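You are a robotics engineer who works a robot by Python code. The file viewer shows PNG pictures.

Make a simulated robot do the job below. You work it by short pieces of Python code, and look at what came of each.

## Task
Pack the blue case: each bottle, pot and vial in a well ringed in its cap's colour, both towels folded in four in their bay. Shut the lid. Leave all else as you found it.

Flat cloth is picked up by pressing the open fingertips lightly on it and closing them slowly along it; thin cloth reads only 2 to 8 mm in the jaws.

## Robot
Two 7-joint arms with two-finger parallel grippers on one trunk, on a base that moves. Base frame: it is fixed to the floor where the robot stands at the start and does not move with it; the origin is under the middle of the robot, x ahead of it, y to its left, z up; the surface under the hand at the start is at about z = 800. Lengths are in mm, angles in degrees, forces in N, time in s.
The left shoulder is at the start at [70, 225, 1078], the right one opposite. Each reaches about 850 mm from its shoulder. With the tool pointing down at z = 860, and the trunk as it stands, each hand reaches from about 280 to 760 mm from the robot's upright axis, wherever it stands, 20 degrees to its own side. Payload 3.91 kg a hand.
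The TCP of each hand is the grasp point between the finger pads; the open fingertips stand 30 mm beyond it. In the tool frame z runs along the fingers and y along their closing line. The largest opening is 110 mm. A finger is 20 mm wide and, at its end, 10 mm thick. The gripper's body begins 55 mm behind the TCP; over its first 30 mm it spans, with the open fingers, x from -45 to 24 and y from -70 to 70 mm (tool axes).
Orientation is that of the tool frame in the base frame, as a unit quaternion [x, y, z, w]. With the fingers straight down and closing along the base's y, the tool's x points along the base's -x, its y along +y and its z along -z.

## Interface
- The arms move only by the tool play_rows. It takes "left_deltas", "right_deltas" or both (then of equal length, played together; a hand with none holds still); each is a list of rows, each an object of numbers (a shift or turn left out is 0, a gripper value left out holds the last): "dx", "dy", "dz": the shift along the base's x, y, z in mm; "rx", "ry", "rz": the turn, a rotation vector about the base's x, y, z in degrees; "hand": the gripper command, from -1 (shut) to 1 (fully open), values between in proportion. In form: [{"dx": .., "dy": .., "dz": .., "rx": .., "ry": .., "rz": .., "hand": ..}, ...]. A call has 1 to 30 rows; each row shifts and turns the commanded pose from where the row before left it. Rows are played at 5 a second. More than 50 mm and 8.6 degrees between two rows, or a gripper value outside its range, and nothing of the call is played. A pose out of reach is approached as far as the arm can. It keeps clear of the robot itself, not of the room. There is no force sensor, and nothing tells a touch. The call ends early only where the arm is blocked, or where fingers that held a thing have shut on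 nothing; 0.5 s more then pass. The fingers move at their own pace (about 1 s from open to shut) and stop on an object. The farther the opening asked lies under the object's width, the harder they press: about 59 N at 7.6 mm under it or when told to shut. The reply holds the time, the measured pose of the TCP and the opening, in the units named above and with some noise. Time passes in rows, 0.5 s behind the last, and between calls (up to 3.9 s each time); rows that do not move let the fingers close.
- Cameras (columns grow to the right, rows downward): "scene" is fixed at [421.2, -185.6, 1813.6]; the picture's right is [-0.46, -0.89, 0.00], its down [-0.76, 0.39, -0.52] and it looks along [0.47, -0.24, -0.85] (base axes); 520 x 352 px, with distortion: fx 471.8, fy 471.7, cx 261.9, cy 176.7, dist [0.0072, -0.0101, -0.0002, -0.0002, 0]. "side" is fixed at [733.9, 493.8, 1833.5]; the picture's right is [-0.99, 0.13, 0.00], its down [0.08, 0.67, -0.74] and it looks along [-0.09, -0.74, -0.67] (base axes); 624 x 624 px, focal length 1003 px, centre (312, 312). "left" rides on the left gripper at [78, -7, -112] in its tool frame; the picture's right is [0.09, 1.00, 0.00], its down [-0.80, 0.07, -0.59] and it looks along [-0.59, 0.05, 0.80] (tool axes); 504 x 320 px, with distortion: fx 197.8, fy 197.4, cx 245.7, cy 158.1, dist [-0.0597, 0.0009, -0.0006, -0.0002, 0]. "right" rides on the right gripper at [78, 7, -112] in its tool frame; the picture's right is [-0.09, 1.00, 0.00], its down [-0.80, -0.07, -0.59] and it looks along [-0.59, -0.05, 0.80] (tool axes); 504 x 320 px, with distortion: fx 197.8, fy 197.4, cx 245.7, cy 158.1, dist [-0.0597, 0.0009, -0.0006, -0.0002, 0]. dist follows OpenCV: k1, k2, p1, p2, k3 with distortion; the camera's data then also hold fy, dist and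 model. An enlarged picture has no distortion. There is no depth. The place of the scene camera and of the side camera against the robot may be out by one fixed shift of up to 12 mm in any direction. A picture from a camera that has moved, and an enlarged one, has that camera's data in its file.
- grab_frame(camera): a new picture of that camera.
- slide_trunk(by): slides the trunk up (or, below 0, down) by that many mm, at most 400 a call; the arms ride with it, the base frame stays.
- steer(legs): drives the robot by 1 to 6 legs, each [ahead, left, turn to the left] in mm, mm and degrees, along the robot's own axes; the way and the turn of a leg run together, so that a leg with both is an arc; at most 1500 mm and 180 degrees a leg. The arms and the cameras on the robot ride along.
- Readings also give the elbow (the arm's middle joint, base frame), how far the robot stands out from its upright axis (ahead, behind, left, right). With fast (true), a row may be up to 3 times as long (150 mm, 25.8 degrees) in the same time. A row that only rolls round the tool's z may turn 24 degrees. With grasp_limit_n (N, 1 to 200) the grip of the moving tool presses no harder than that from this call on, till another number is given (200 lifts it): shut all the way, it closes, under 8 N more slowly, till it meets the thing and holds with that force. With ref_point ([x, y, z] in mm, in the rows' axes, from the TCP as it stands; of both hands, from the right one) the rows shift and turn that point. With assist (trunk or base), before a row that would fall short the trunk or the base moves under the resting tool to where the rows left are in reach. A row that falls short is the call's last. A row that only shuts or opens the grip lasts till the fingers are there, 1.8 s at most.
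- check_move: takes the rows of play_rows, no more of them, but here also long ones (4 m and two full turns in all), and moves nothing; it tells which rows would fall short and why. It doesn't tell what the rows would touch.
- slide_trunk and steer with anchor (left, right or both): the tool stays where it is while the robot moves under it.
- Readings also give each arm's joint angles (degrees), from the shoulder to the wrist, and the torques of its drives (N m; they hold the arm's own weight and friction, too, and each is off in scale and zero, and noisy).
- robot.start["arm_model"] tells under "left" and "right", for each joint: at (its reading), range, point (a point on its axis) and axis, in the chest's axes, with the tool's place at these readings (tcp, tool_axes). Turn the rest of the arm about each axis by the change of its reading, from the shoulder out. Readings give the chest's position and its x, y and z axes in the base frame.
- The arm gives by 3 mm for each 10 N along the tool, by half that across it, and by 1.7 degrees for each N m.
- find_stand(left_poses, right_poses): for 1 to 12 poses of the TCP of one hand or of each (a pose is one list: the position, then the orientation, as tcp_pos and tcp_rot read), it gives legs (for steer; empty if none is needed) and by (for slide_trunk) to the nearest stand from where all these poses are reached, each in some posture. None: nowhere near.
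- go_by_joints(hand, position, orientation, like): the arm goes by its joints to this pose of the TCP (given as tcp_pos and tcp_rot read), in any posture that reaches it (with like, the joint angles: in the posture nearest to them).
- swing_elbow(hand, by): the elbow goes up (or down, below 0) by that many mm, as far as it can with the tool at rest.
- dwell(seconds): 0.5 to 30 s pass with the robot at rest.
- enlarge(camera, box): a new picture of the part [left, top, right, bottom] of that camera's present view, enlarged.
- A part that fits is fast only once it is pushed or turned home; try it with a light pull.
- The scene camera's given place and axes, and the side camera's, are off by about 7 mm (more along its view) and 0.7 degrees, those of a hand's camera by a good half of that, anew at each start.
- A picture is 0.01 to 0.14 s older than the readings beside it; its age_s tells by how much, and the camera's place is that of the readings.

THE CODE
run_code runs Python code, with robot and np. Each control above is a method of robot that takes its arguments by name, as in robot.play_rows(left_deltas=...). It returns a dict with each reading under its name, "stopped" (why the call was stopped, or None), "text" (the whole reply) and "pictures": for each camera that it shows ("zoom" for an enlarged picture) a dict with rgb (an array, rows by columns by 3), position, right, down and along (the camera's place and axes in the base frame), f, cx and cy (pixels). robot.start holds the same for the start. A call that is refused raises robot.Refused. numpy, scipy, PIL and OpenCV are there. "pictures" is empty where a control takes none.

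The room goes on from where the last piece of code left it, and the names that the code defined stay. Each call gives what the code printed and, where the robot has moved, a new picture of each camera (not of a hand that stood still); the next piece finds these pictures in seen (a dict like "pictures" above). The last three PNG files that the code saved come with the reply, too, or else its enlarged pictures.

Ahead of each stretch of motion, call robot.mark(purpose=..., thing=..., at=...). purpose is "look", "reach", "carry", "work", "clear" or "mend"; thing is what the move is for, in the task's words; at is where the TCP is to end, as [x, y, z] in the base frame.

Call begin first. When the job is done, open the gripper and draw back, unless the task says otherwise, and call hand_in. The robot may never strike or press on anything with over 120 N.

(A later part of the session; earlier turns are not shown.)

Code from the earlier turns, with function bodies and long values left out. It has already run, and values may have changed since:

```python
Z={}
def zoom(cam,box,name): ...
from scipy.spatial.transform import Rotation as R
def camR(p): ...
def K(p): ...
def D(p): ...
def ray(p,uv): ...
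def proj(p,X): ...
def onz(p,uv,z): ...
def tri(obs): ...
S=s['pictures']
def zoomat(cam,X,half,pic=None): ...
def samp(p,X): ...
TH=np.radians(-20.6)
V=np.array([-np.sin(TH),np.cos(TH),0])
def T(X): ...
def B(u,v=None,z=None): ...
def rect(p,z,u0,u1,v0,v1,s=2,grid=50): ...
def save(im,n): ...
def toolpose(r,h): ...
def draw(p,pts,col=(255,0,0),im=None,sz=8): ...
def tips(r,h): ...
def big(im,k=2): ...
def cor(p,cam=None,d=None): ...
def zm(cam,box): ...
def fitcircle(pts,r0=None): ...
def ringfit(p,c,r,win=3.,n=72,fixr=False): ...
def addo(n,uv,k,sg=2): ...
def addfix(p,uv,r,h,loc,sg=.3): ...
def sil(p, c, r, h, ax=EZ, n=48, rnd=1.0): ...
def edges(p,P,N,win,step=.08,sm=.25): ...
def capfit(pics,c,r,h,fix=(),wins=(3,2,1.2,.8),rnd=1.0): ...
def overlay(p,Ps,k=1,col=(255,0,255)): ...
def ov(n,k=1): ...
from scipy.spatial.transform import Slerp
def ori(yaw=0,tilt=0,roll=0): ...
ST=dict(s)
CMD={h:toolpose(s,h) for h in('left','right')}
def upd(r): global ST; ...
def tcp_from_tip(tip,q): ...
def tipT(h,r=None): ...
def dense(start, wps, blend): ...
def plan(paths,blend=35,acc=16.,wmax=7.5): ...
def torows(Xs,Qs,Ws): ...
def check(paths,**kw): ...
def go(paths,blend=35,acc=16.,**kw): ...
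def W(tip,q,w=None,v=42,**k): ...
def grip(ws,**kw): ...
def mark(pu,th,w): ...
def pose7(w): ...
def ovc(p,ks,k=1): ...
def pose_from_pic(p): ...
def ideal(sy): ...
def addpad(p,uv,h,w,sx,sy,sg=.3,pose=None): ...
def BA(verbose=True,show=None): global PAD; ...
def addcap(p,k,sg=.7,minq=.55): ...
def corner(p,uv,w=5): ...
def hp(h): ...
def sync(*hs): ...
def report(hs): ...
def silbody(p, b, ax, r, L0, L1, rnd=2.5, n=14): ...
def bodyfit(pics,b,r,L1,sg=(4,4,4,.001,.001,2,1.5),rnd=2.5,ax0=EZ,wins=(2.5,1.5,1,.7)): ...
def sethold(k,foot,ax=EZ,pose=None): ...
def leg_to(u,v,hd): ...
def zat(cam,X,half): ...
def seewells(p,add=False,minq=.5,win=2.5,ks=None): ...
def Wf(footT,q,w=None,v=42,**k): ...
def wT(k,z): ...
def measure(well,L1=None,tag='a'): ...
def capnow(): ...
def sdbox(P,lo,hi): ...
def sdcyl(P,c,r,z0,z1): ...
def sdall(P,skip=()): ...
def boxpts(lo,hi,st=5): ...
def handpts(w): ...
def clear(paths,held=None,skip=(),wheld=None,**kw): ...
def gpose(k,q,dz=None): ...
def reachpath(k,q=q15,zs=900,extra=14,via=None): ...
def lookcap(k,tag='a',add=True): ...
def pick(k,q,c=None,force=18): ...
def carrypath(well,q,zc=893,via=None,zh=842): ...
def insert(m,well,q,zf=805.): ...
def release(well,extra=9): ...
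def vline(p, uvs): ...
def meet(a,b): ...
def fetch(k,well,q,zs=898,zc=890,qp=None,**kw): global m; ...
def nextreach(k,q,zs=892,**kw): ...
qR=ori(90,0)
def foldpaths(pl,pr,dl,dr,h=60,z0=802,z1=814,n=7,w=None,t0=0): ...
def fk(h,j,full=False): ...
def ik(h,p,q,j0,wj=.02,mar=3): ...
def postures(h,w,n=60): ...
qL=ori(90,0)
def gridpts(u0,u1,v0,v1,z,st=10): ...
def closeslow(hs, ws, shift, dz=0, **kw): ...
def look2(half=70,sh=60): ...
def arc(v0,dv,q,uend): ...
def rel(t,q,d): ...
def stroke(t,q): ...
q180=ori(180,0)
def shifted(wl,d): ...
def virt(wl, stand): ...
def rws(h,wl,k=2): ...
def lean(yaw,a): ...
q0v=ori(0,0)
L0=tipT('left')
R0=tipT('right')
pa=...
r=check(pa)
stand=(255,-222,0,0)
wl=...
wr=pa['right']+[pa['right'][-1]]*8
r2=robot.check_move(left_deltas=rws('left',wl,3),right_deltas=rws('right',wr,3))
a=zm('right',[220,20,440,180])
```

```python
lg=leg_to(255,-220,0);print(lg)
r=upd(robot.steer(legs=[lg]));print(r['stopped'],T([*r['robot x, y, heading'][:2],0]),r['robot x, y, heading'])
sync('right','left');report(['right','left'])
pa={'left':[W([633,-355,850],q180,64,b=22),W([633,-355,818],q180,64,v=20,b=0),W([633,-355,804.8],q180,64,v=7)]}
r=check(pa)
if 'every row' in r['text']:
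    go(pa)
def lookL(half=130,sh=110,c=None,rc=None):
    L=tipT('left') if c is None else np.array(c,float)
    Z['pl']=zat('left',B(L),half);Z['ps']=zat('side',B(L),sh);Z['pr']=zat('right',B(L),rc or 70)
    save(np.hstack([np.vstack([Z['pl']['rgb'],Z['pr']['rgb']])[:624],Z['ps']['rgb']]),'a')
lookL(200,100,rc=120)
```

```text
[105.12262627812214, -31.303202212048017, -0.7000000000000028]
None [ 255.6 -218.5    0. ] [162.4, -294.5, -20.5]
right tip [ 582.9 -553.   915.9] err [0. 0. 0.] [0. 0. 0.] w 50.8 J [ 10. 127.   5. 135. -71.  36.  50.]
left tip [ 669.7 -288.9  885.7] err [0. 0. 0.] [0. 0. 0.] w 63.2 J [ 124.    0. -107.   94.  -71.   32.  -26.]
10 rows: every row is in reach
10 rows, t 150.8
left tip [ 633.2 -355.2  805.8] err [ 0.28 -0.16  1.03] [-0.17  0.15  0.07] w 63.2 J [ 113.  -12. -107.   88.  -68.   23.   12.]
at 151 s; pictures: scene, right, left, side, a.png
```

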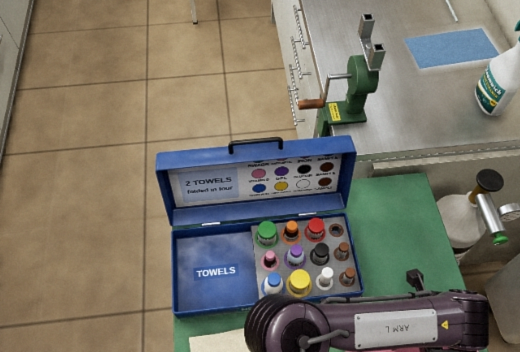

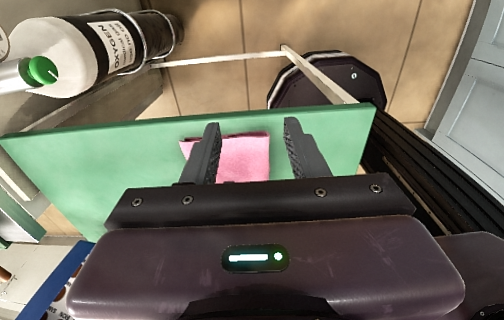

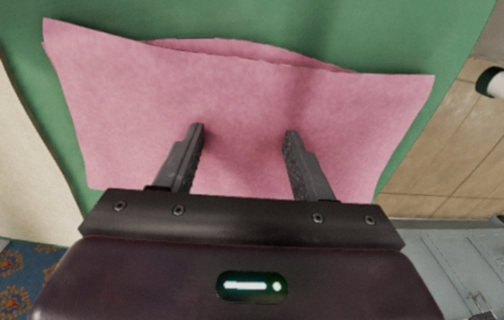

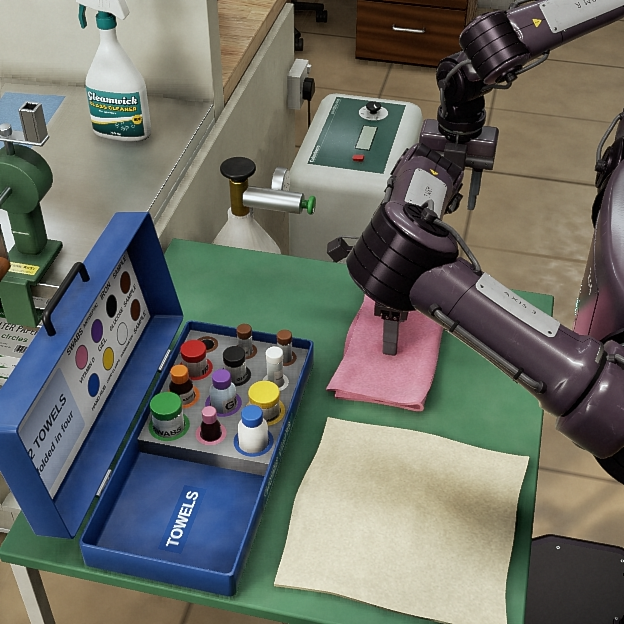

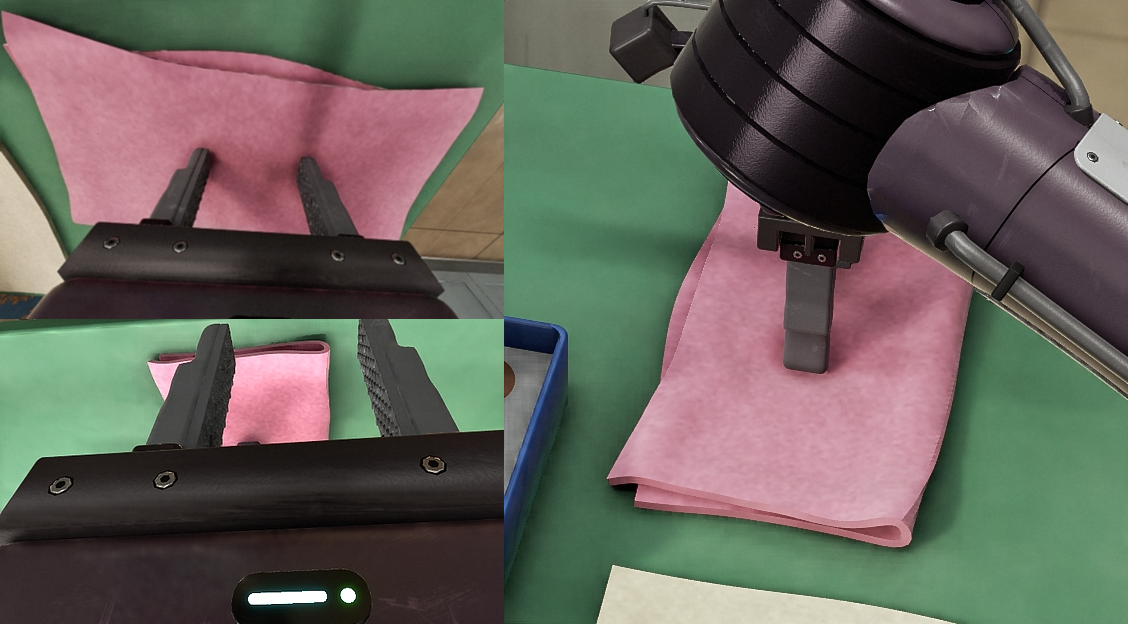

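```python
mark('work','pink towel',CMD['left'][0])
closeslow(['left'],[59,54,49,44,39,34],{'left':[0,0,0]},dz=-1.0)
lookL(200,100,rc=120)
```

```text
left tip [ 634.  -355.2  805.6] err [ 0.84 -0.07  1.84] [-0.24 -0.21 -0.05] w 33.5 J [ 113.  -12. -107.   89.  -68.   23.   12.]
at 153 s; pictures: scene, left, side, a.png
```

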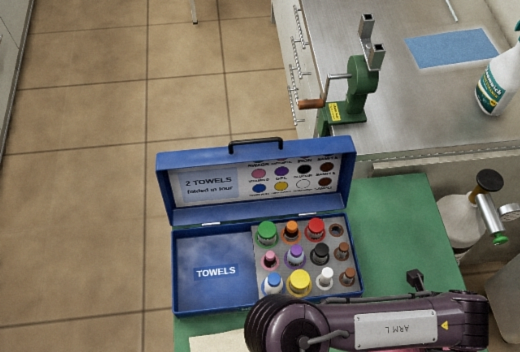

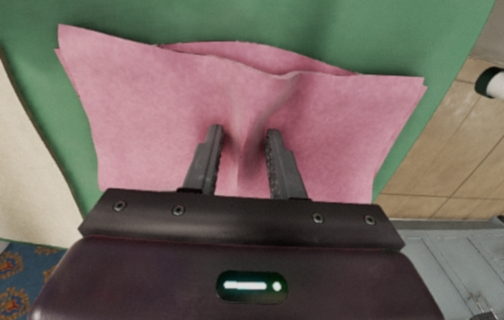

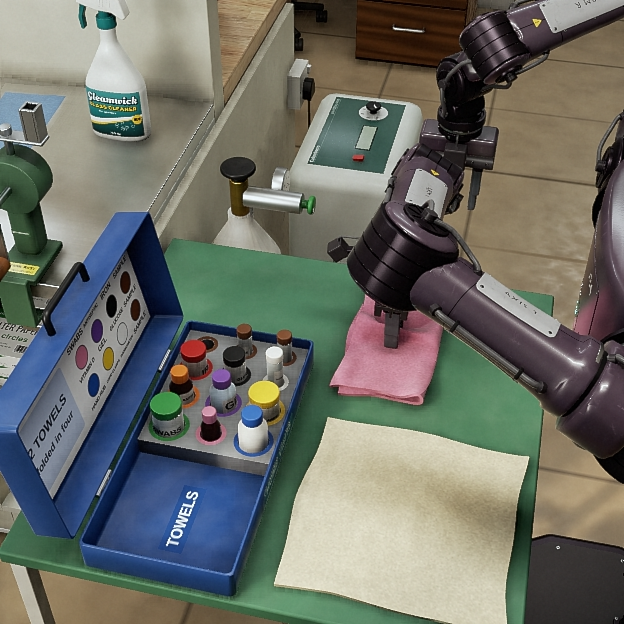

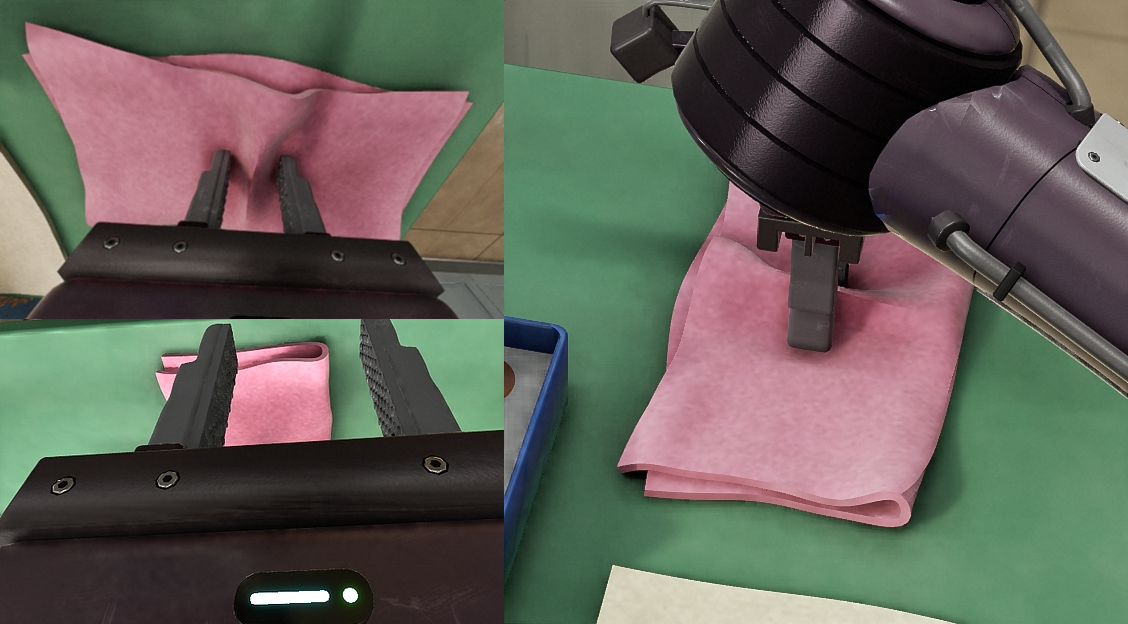

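```python
a=zm('left',[140,20,380,172]);b=zm('side',[325,290,450,415]);c_=zm('right',[165,120,285,195])
save(np.hstack([big(a['rgb'],2)[:624],b['rgb']]),'a');save(big(c_['rgb'],2),'b')
```

```text
at 153 s; pictures: a.png, b.png
```

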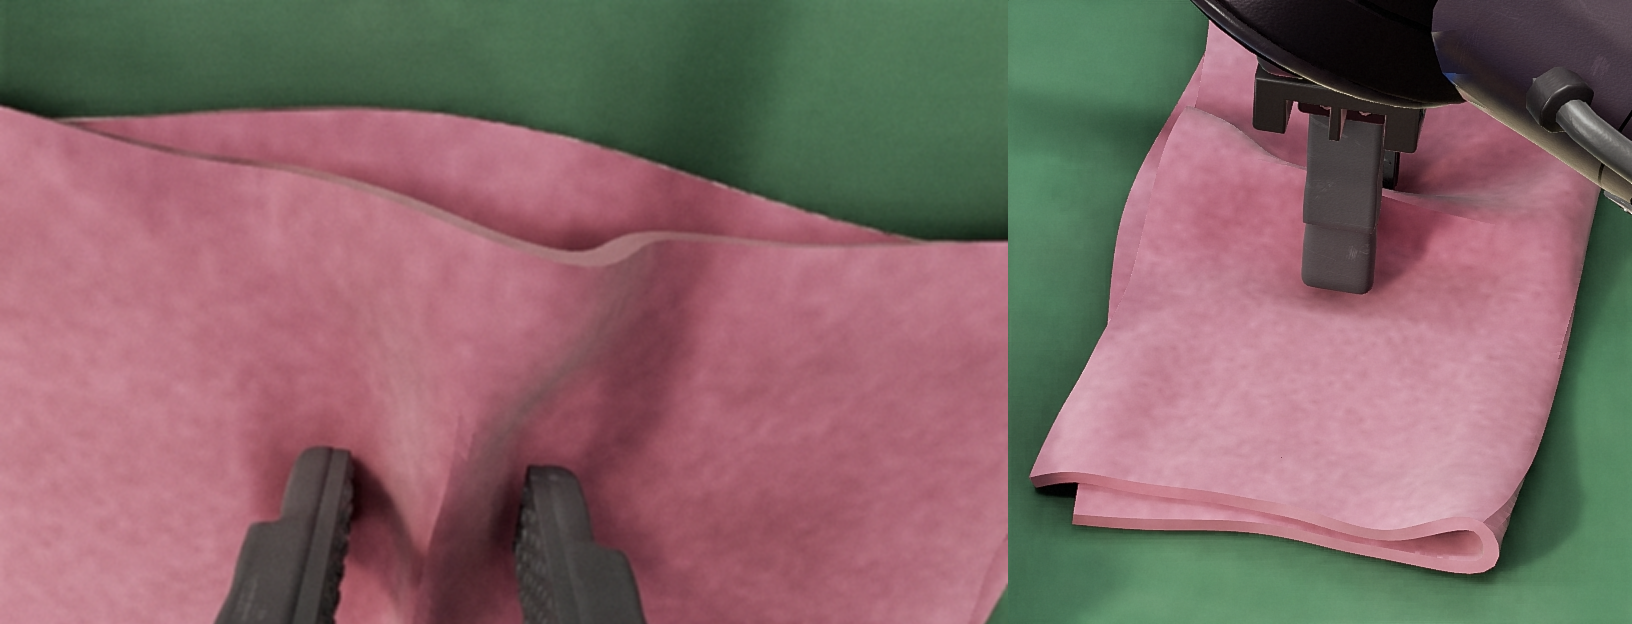

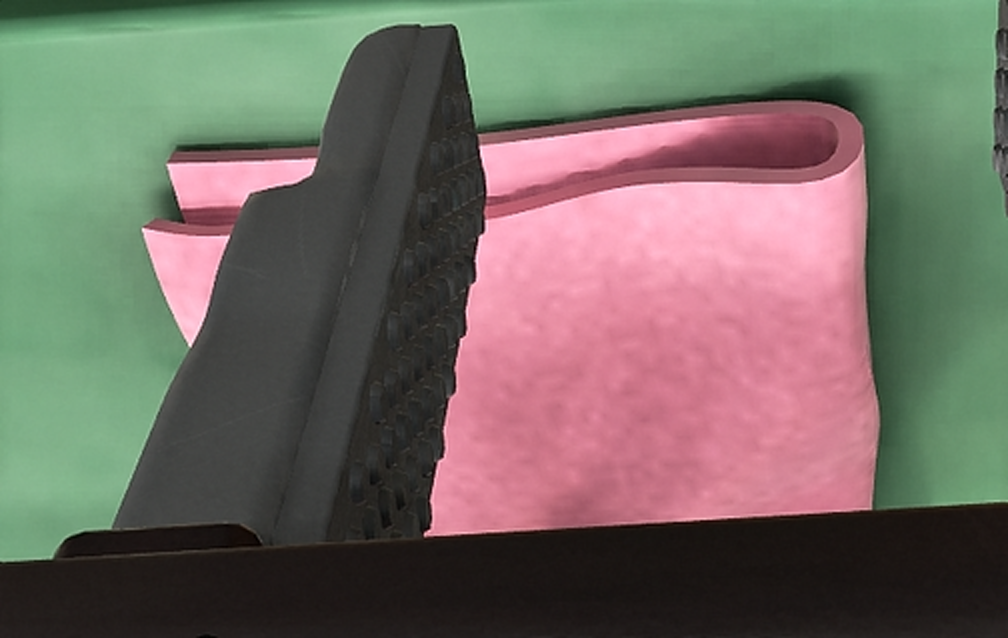

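```python
closeslow(['left'],[29,24,19,14,0,0],{'left':[0,0,0]},dz=-1.5)
lookL(200,100,rc=120)
```

```text
left tip [ 633.4 -356.5  805.1] err [ 0.31 -1.49  2.77] [-0.01 -0.17  0.17] w 7.2 J [ 113.  -12. -107.   88.  -68.   23.   12.]
at 155 s; pictures: scene, left, side, a.png
```

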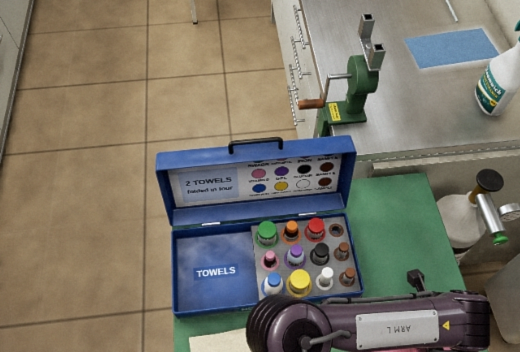

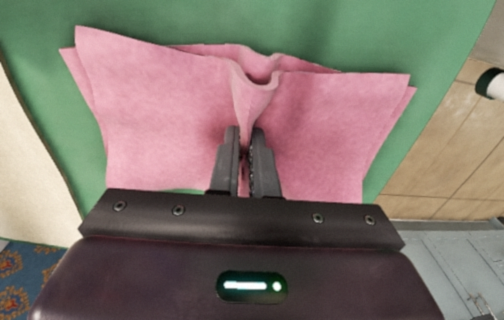

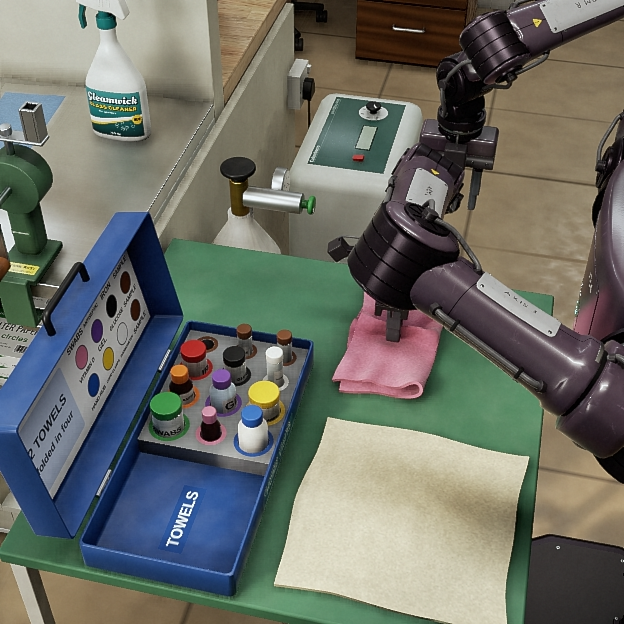

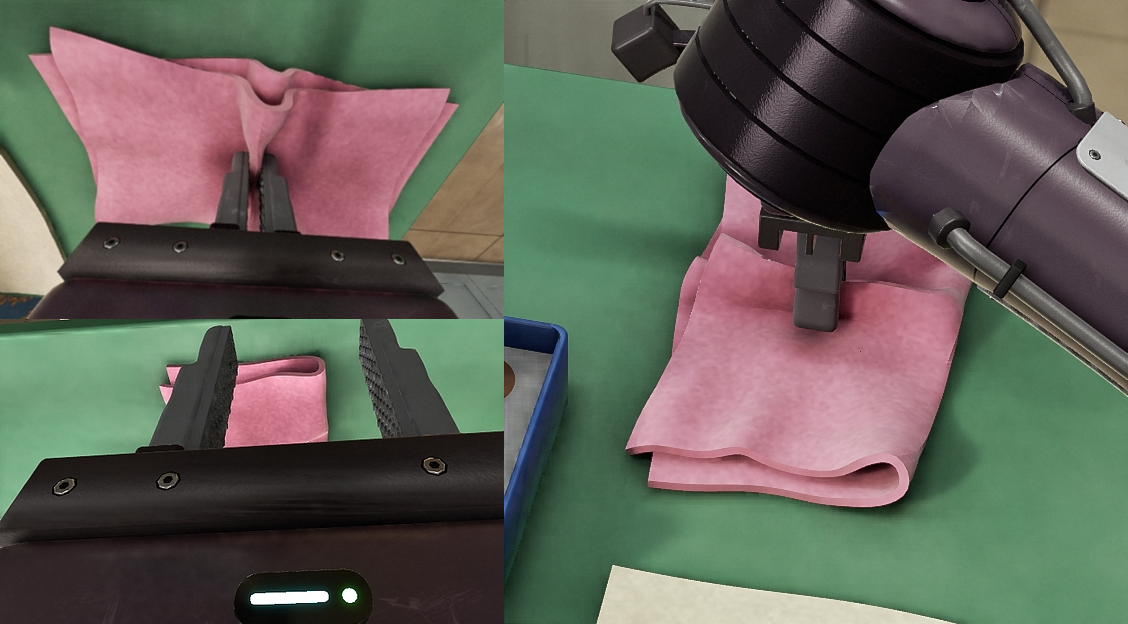

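```python
mark('carry','pink towel',W([833,70,822],q180))
go({'left':[W([633,-355,850],q180,v=14)]})
lookL(200,100,c=[633,-355,825],rc=120)
```

```text
5 rows, t 156.5
left tip [ 633.6 -355.1  850. ] err [ 0.5  -0.22  0.03] [ 0.19 -0.11  0.16] w 7.0 J [ 118.  -11. -104.   88.  -71.   28.   11.]
at 157 s; pictures: scene, left, side, a.png
```

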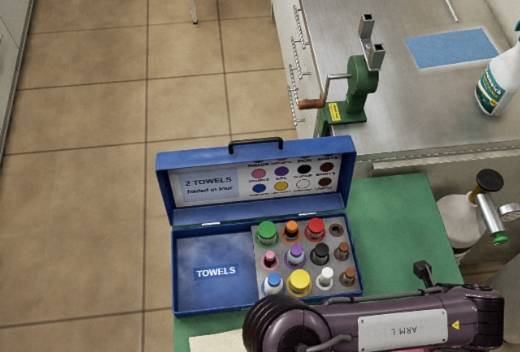

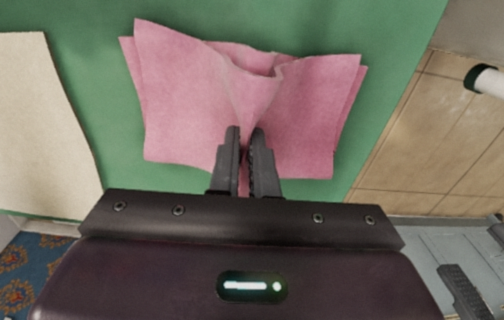

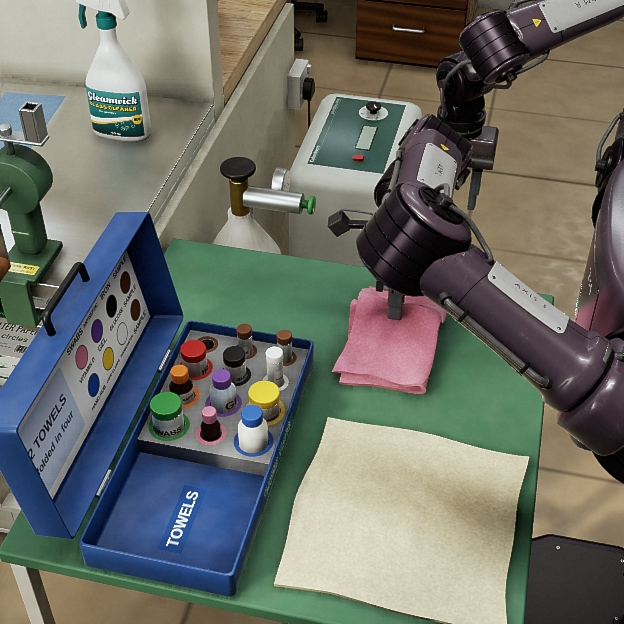

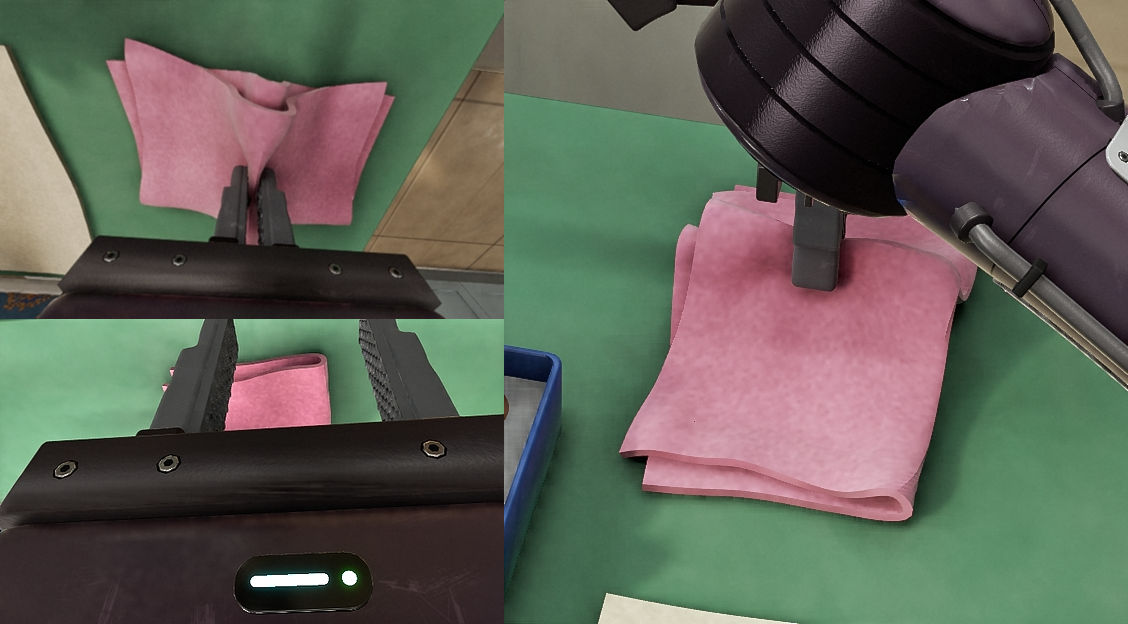

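```python
pa={'left':[W([633,-355,935],q180,v=20,b=15),W([640,-300,975],q180,v=22,b=30),W([660,-170,985],q180,v=26)]}
r=check(pa)
if 'every row' in r['text']:
    go(pa,acc=8);lookL(150,100,c=[660,-170,925],rc=90)
```

```text
14 rows: every row is in reach
16 rows, t 160.0
left tip [ 660.2 -170.1  985.6] err [ 0.16 -0.14  0.56] [ 0.16 -0.01  0.26] w 7.0 J [ 144.   20. -112.  108.  -73.   46.   -5.]
at 161 s; pictures: scene, left, side, a.png
```

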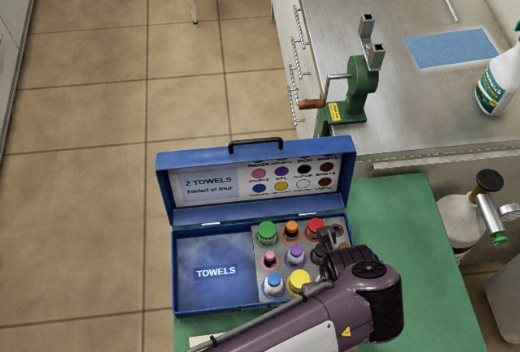

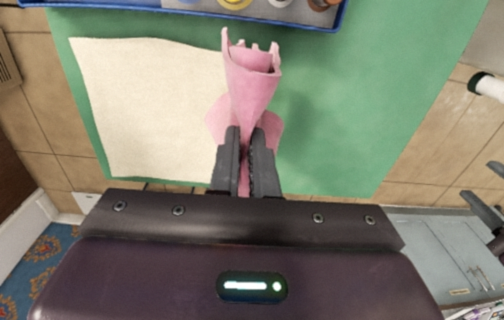

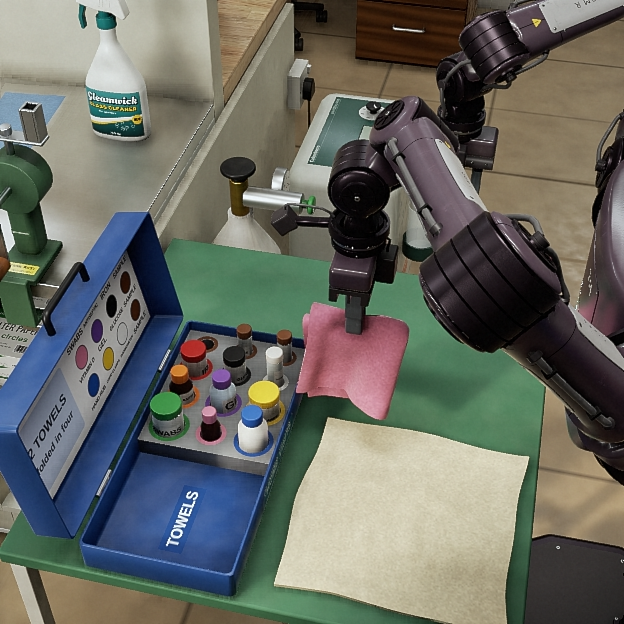

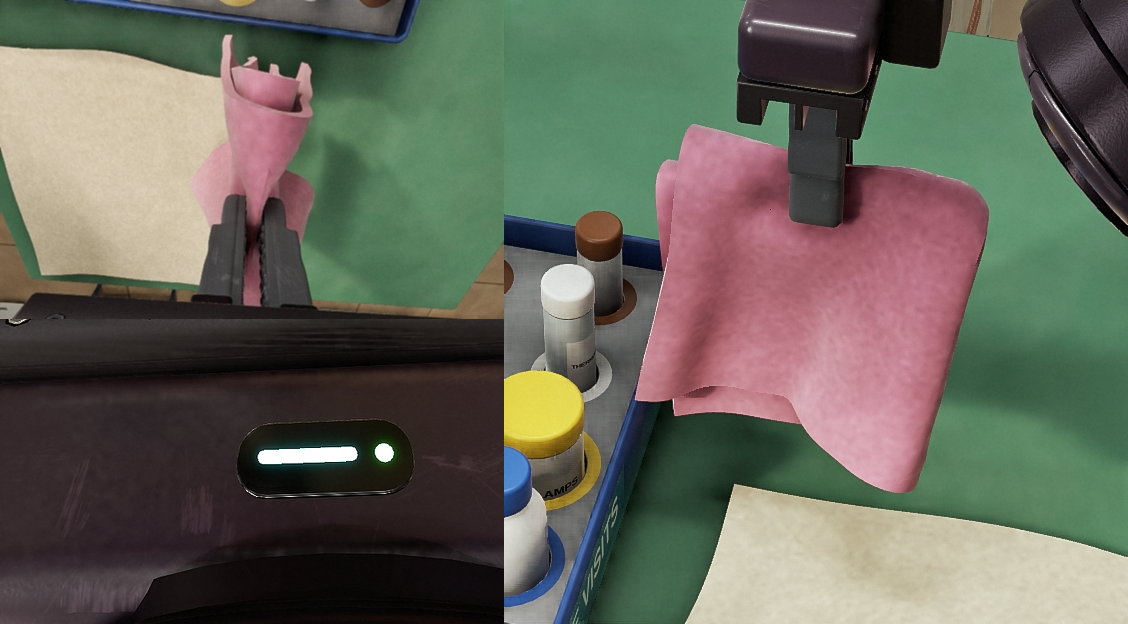

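```python
pl_,ps_=cor(Z['pl']),cor(Z['ps'])
for n,a,b in[('flare L',(194,188),(404,488)),('outer far L',(228,36),(133,400)),('inner far L',(251,58),(171,413)),('ridge far',(280,114),(192,127)),('inner ridge',(272,108),(160,162))]:
    X,e=tri([(pl_,a),(ps_,b)]);print(n,T(X),T(X)-tipT('left'),e)
# case walls from the earlier enlargement
p=cor(Z['bl'])
for n,uv,z in[('left-far top',(207,416),846),('left-near top',(596,497),846),('left-near foot',(592,553),800.2),('foam far top',(352,152),830),('foam far foot',(358,183),804.3)]: print(n,T(onz(p,uv,z)))
X,e=tri([(cor(Z['sc_case']),(102,325)),(cor(Z['sd_case']),(348,562))]);print(T(X),e)
q90=ori(90,0)
pa={'left':[W([672,-60,975],ori(135,0),v=24,b=40),W([680,24,950],q90,v=20,b=20),W([750,24,928],q90,v=14,b=25),W([810,24,893],q90,v=14,b=25),W([850,24,850],q90,v=12,b=20),W([875,24,822],q90,v=10)]}
check(pa);clear(pa);
```

```text
flare L [ 614.8 -123.3  878.8] [ -45.7   46.  -107.7] [3.1 3.1]
outer far L [ 730.5 -146.6  881. ] [  70.    22.7 -105.5] [0. 0.]
inner far L [ 717.9 -162.6  859.7] [  57.4    6.7 -126.8] [0.1 0.1]
ridge far [ 713.6 -175.6 1010.4] [53.1 -6.2 23.9] [1.5 1.5]
inner ridge [ 718.9 -170.5  997.9] [58.4 -1.2 11.4] [5.2 5.2]
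left-far top [925.9 115.4 846. ]
left-near top [741.  116.6 846. ]
left-near foot [745.3 116.9 800.2]
foam far top [923.5 -61.2 830. ]
foam far foot [923.9 -62.3 804.3]
[740.5 118.6 842.3] [1.4 1.4]
33 rows: every row is in reach
clear: [((-5.1, 33.0), ('body', 'lid'))]
at 161 s; pictures: scene, side
```

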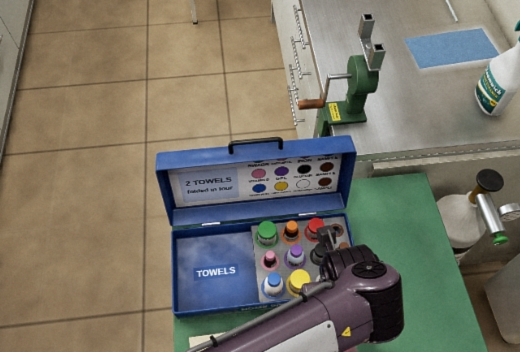

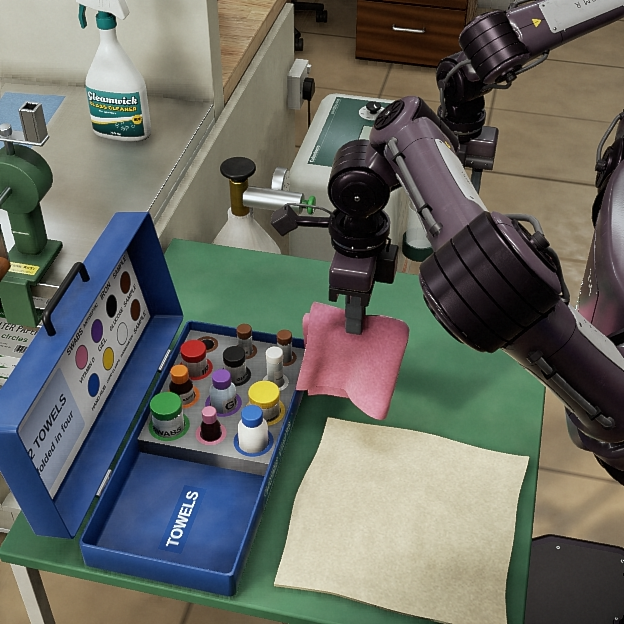

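```python
sync('left')
pa={'left':[W([668,-65,975],ori(135,0),v=26,b=40),W([680,29,945],q90,v=20,b=18),W([720,29,930],q90,v=14,b=20),W([768,29,916],q90,v=13,b=25),W([800,29,886],q90,v=12,b=20),W([830,29,858],q90,v=10)]}
go(pa,acc=8)
def lookbay(c=[830,25,835],half=170,sh=115):
    Z['pl']=zat('left',B(c),half);Z['ps']=zat('side',B(c),sh);Z['pc']=zat('scene',B(c),75)
    save(np.hstack([np.vstack([Z['pl']['rgb'],Z['pc']['rgb'][:,:504]])[:624],Z['ps']['rgb']]),'a')
lookbay()
```

```text
31 rows, t 168.8
left tip [830.1  28.6 858.1] err [ 0.27 -0.39  0.12] [-0.02  0.39 -0.33] w 6.8 J [ 123.   29. -133.   79.  -71.   33. -136.]
at 169 s; pictures: scene, left, side, a.png
```

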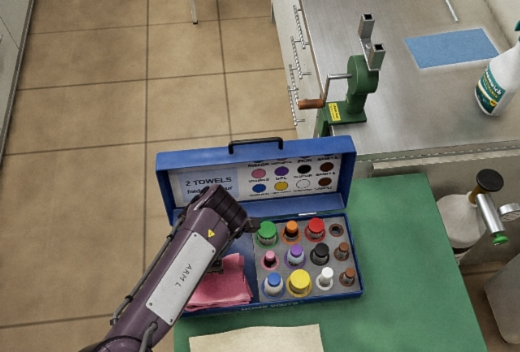

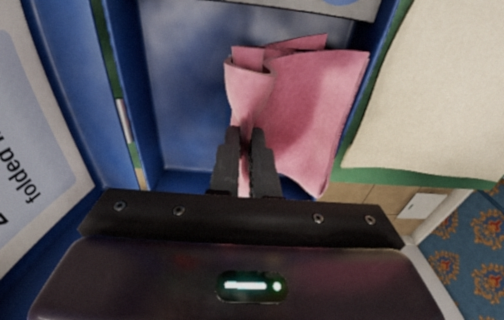

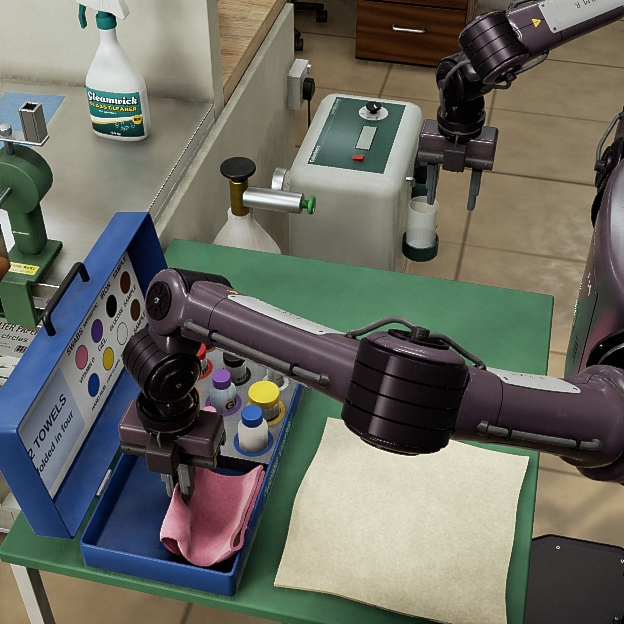

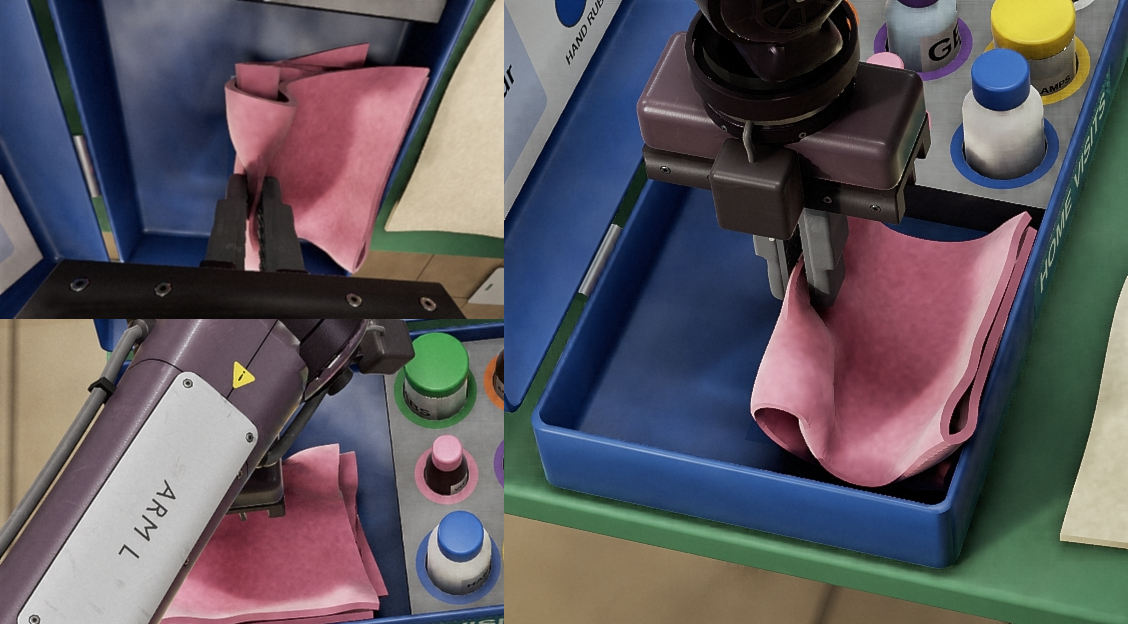

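```python
sync('left')
go({'left':[W([858,24,836],q90,v=10,b=15),W([880,22,822],q90,v=9)]},acc=8)
lookbay()
```

```text
8 rows, t 170.6
left tip [879.4  22.1 822. ] err [-0.53  0.09  0.  ] [-0.01  0.1   0.11] w 6.8 J [ 113.   21. -133.   61.  -70.   35. -141.]
at 171 s; pictures: scene, left, side, a.png
```

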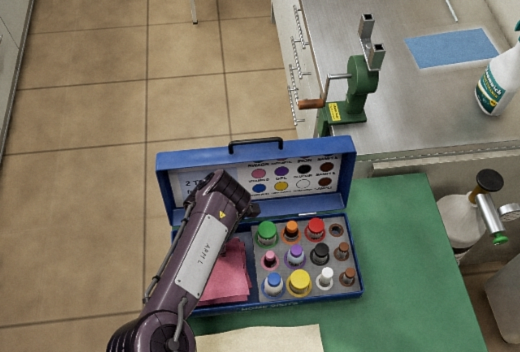

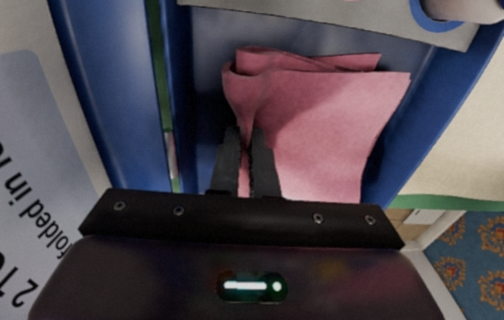

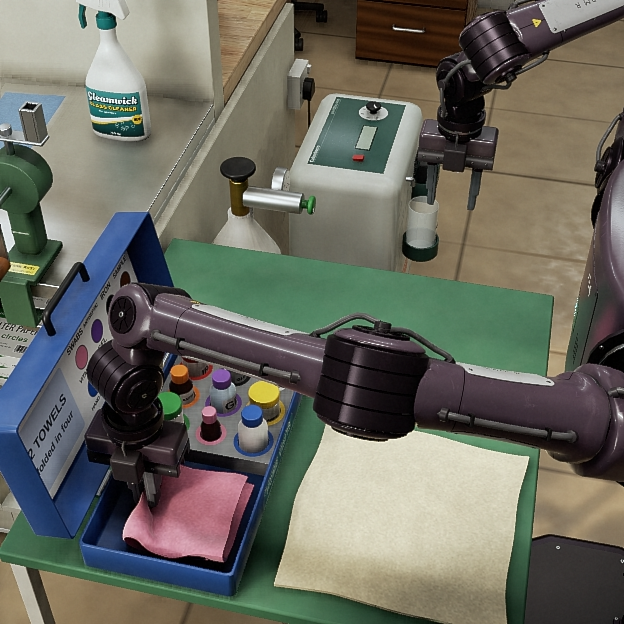

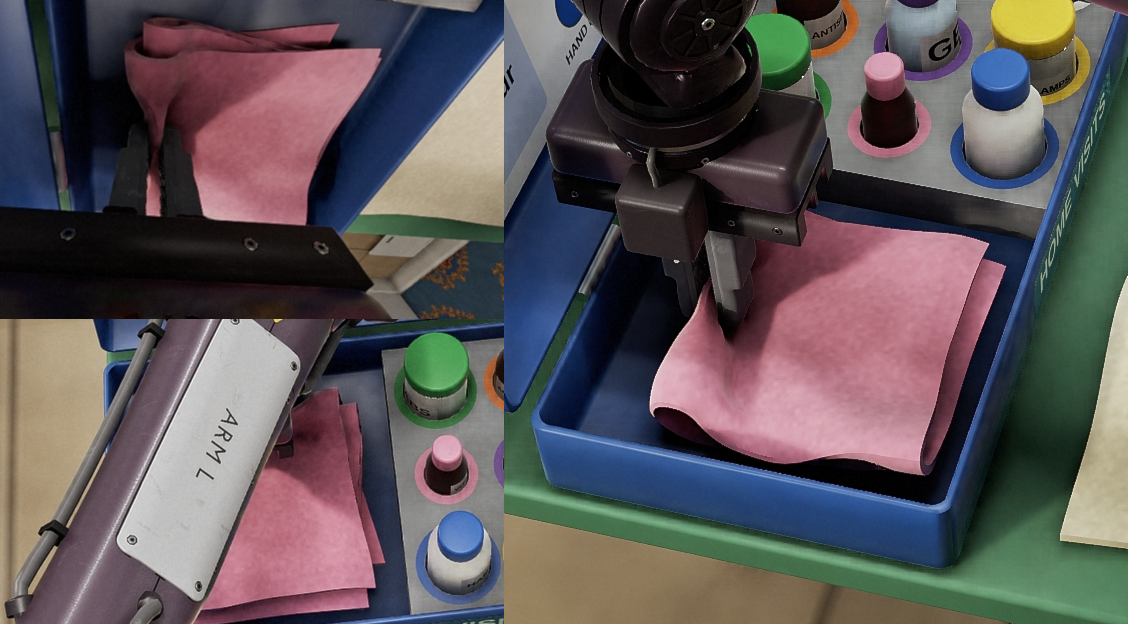

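```python
pl_,ps_,pc_=cor(Z['pl']),cor(Z['ps']),cor(Z['pc'])
print('top',T(tri([(pl_,(380,50)),(ps_,(484,243)),(pc_,(376,269))])[0]))
print('2nd',T(tri([(ps_,(500,265)),(pc_,(370,289))])[0]))
print('low',T(tri([(pl_,(337,25)),(pc_,(384,243))])[0]))
print('fold corner',T(onz(ps_,(423,472),822)))
a=zm('left',[200,20,440,172]);b=zm('scene',[205,255,265,312]);c_=zm('side',[170,470,275,575])
save(np.hstack([big(a['rgb'],2)[:624],c_['rgb']]),'a');save(big(b['rgb'],2),'b')
```

```text
top [769.2 -40.3 821.6]
2nd [759.9 -35.5 814. ]
low [788.6 -47.6 808.3]
fold corner [761.2  86.3 822. ]
at 171 s; pictures: a.png, b.png
```

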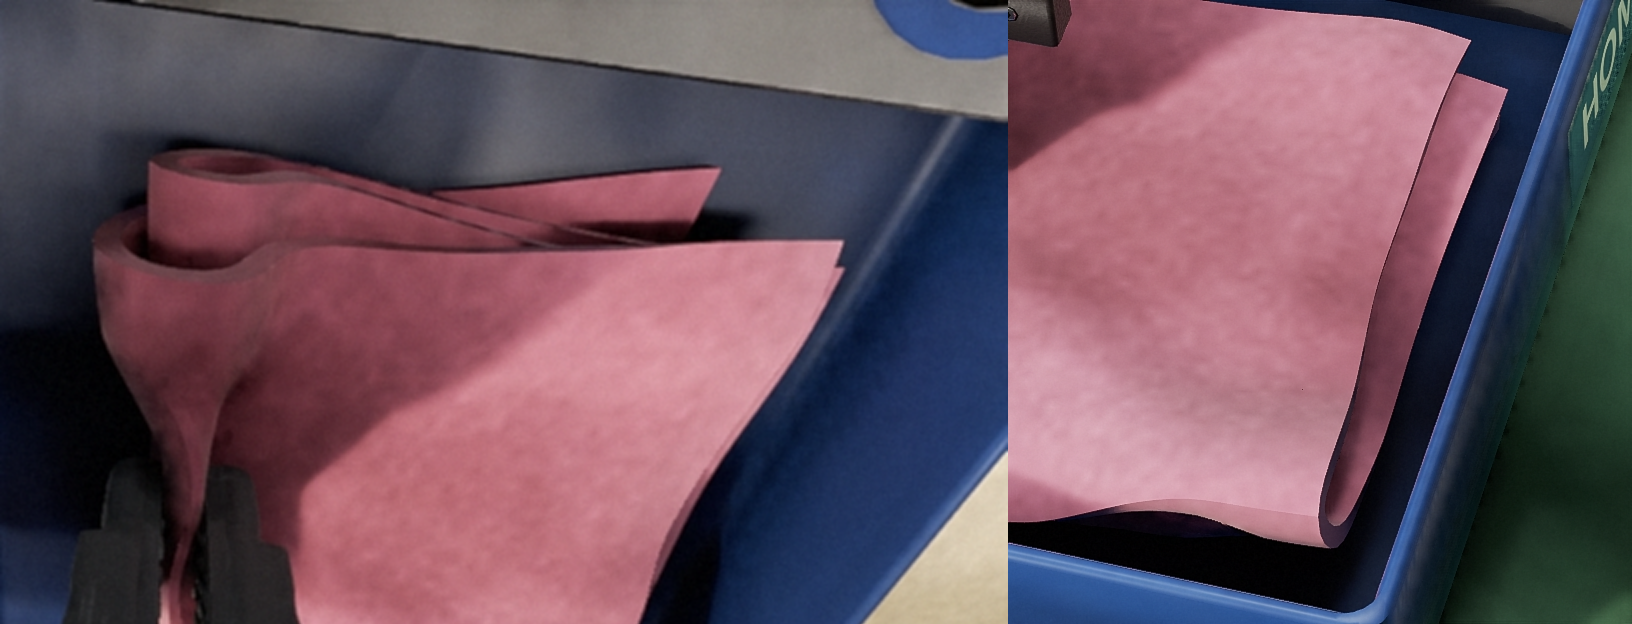

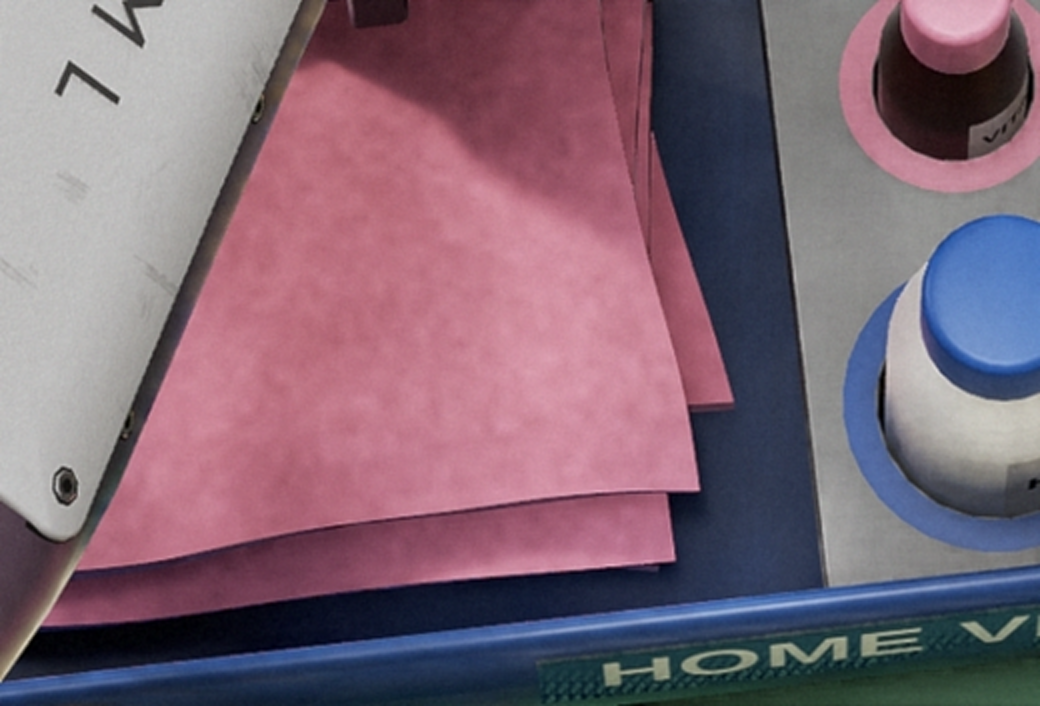

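```python
sync('left');t=tipT('left')
pa={'left':[W(t+[2,0,1],q90,17,v=4,b=0),W(t+[7,0,5],q90,28,v=4,b=3),W(t+[7,0,12],q90,28,v=5,b=3),W(t+[2,0,48],q90,28,v=16,b=15),W([800,10,915],q90,40,v=35,b=40),W([650,-95,900],q90,50)]}
clear(pa);mark('clear','pink towel',pa['left'][-1]);go(pa)
lookbay()
```

```text
clear: [((-14.7, 4.0), ('body', 'lid')), ((8.7, 3.0), ('fing', 'wall')), ((12.8, 4.0), ('fing', 'lid'))]
16 rows, t 174.6
left tip [650.8 -95.2 899.9] err [ 0.71 -0.31 -0.1 ] [ 0.23 -0.09 -0.16] w 49.9 J [ 136.   34. -118.  122.  -71.   31.  -97.]
at 175 s; pictures: scene, left, side, a.png
```

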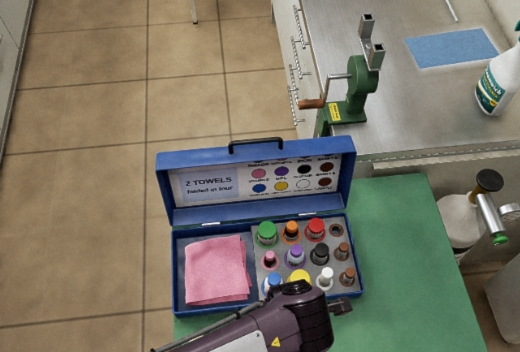

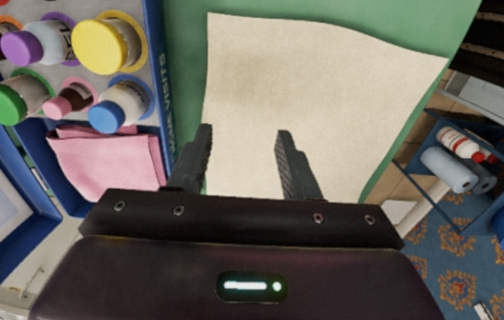

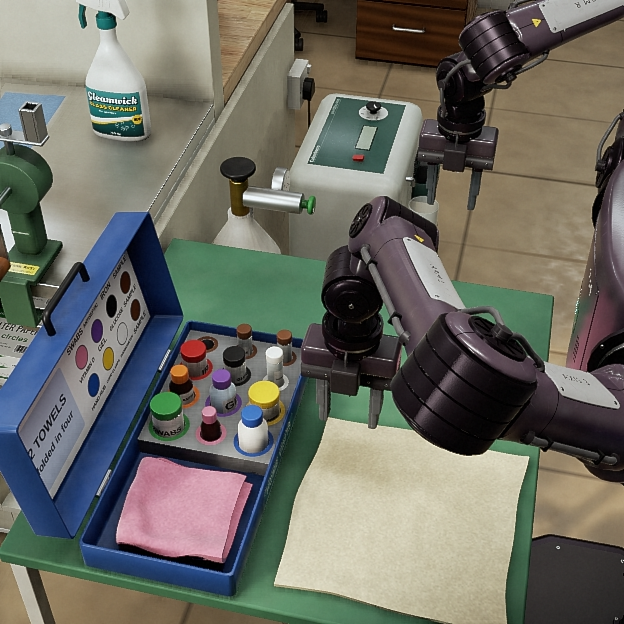

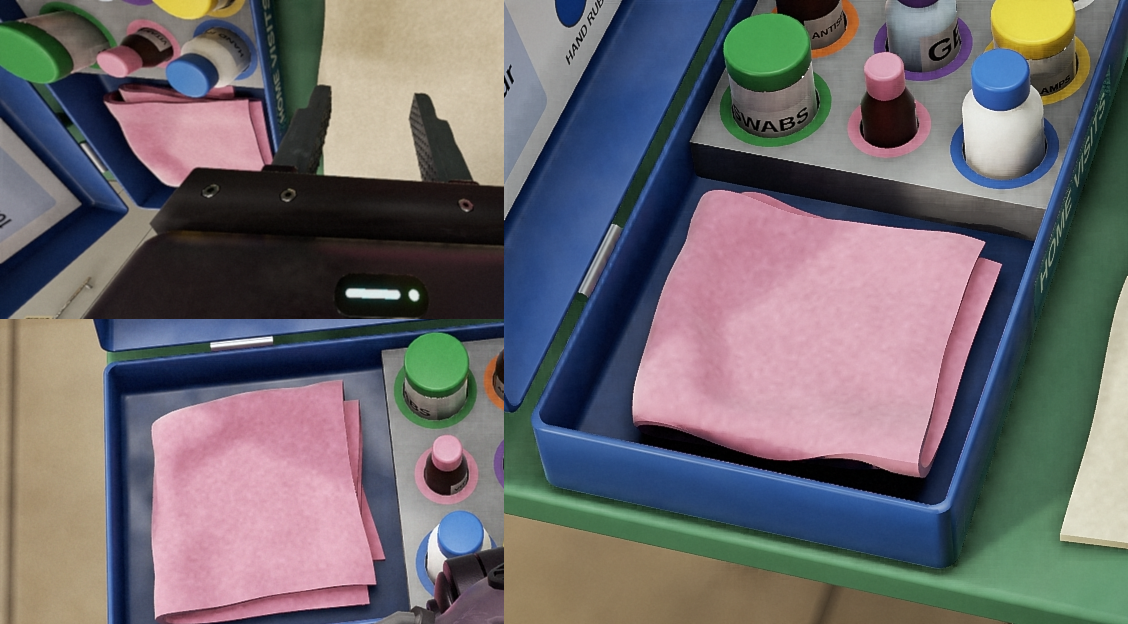

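```python
sync('left','right')
for stand in[(165,-50,0,0),(165,-50,10,0),(165,-50,15,0),(185,-85,15,0),(145,-20,0,0),(145,-20,5,0)]:
    wl=virt([W([562,70,850],qL),W([562,70,801],qL),W([562,70,922],qL),W([690,70,815],qL),W([700,70,870],qL),W([637,-47,860],q180),W([637,-47,803],q180),W([637,-47,940],q180),W([680,25,950],q90),W([770,25,925],q90),W([830,25,875],q90),W([886,25,845],q90),W([800,25,930],q90)],stand)
    wr=virt([W([557,-158,850],qR),W([557,-158,801],qR),W([557,-158,922],qR),W([685,-158,815],qR),W([695,-158,870],qR)]+[W([600,-330,930],qR)]*8,stand)
    print(stand,robot.check_move(left_deltas=rws('left',wl),right_deltas=rws('right',wr))['text'][:420])
```

```text
(165, -50, 0, 0) left hand would fall short: row 22, 23, 24, 25, 26 (row 22: joint 3 at its end (1 is at the shoulder); short by 11.0 mm and 0.0 degrees; another posture of the arm reaches the last pose; with assist the robot looks for a place from which the rows are in reach)
right hand would fall short: row 7, 8, 9, 10, 11 (row 7: joint 2, 5 at its end (1 is at the shoulder); short by 42.0 mm and 0.0 degrees; another posture of the
(165, -50, 10, 0) left hand would fall short: row 20, 21, 22, 23, 24, 25, 26 (row 20: the arm would meet the robot's body; short by 7.0 mm and 0.0 degrees; the last pose is in reach with the trunk moved by -50.0 mm; with assist the robot looks for a place from which the rows are in reach)
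(165, -50, 15, 0) left hand would fall short: row 19, 20, 21, 22, 23, 24, 25, 26 (row 19: the arm would meet the robot's body; short by 12.0 mm and 0.0 degrees; no clear posture reaches the last pose from here; it does with the base 71.0 mm ahead and -71.0 to the left; it does with the tool turned by [-15.0, -3.0, 0.0] degrees about the base axes; with assist the robot looks for a place from which the rows are in reach)
(185, -85, 15, 0) left hand would fall short: row 20, 21, 22, 23, 24, 25, 26 (row 20: the arm would meet the robot's body; short by 9.0 mm and 0.0 degrees; the last pose is in reach with the trunk moved by 200.0 mm; with assist the robot looks for a place from which the rows are in reach)
(145, -20, 0, 0) left hand would fall short: row 21, 22, 23, 24, 25, 26 (row 21: joint 3 at its end (1 is at the shoulder); short by 20.0 mm and 0.0 degrees; the last pose is in reach with the trunk moved by 50.0 mm; with assist the robot looks for a place from which the rows are in reach)
right hand would fall short: row 8, 9, 10, 11 (row 8: joint 1, 2, 5 at its end (1 is at the shoulder); short by 74.0 mm and 0.0 degrees; another p
(145, -20, 5, 0) left hand would fall short: row 20, 21, 22, 23, 24, 25, 26 (row 20: joint 3 at its end (1 is at the shoulder); short by 9.0 mm and 0.0 degrees; another posture of the arm reaches the last pose; with assist the robot looks for a place from which the rows are in reach)
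right hand would fall short: row 10 (row 10: joint 1, 2, 5 at its end (1 is at the shoulder); short by 9.0 mm and 0.0 degrees; another posture of the ar
at 175 s; pictures: scene, side
```

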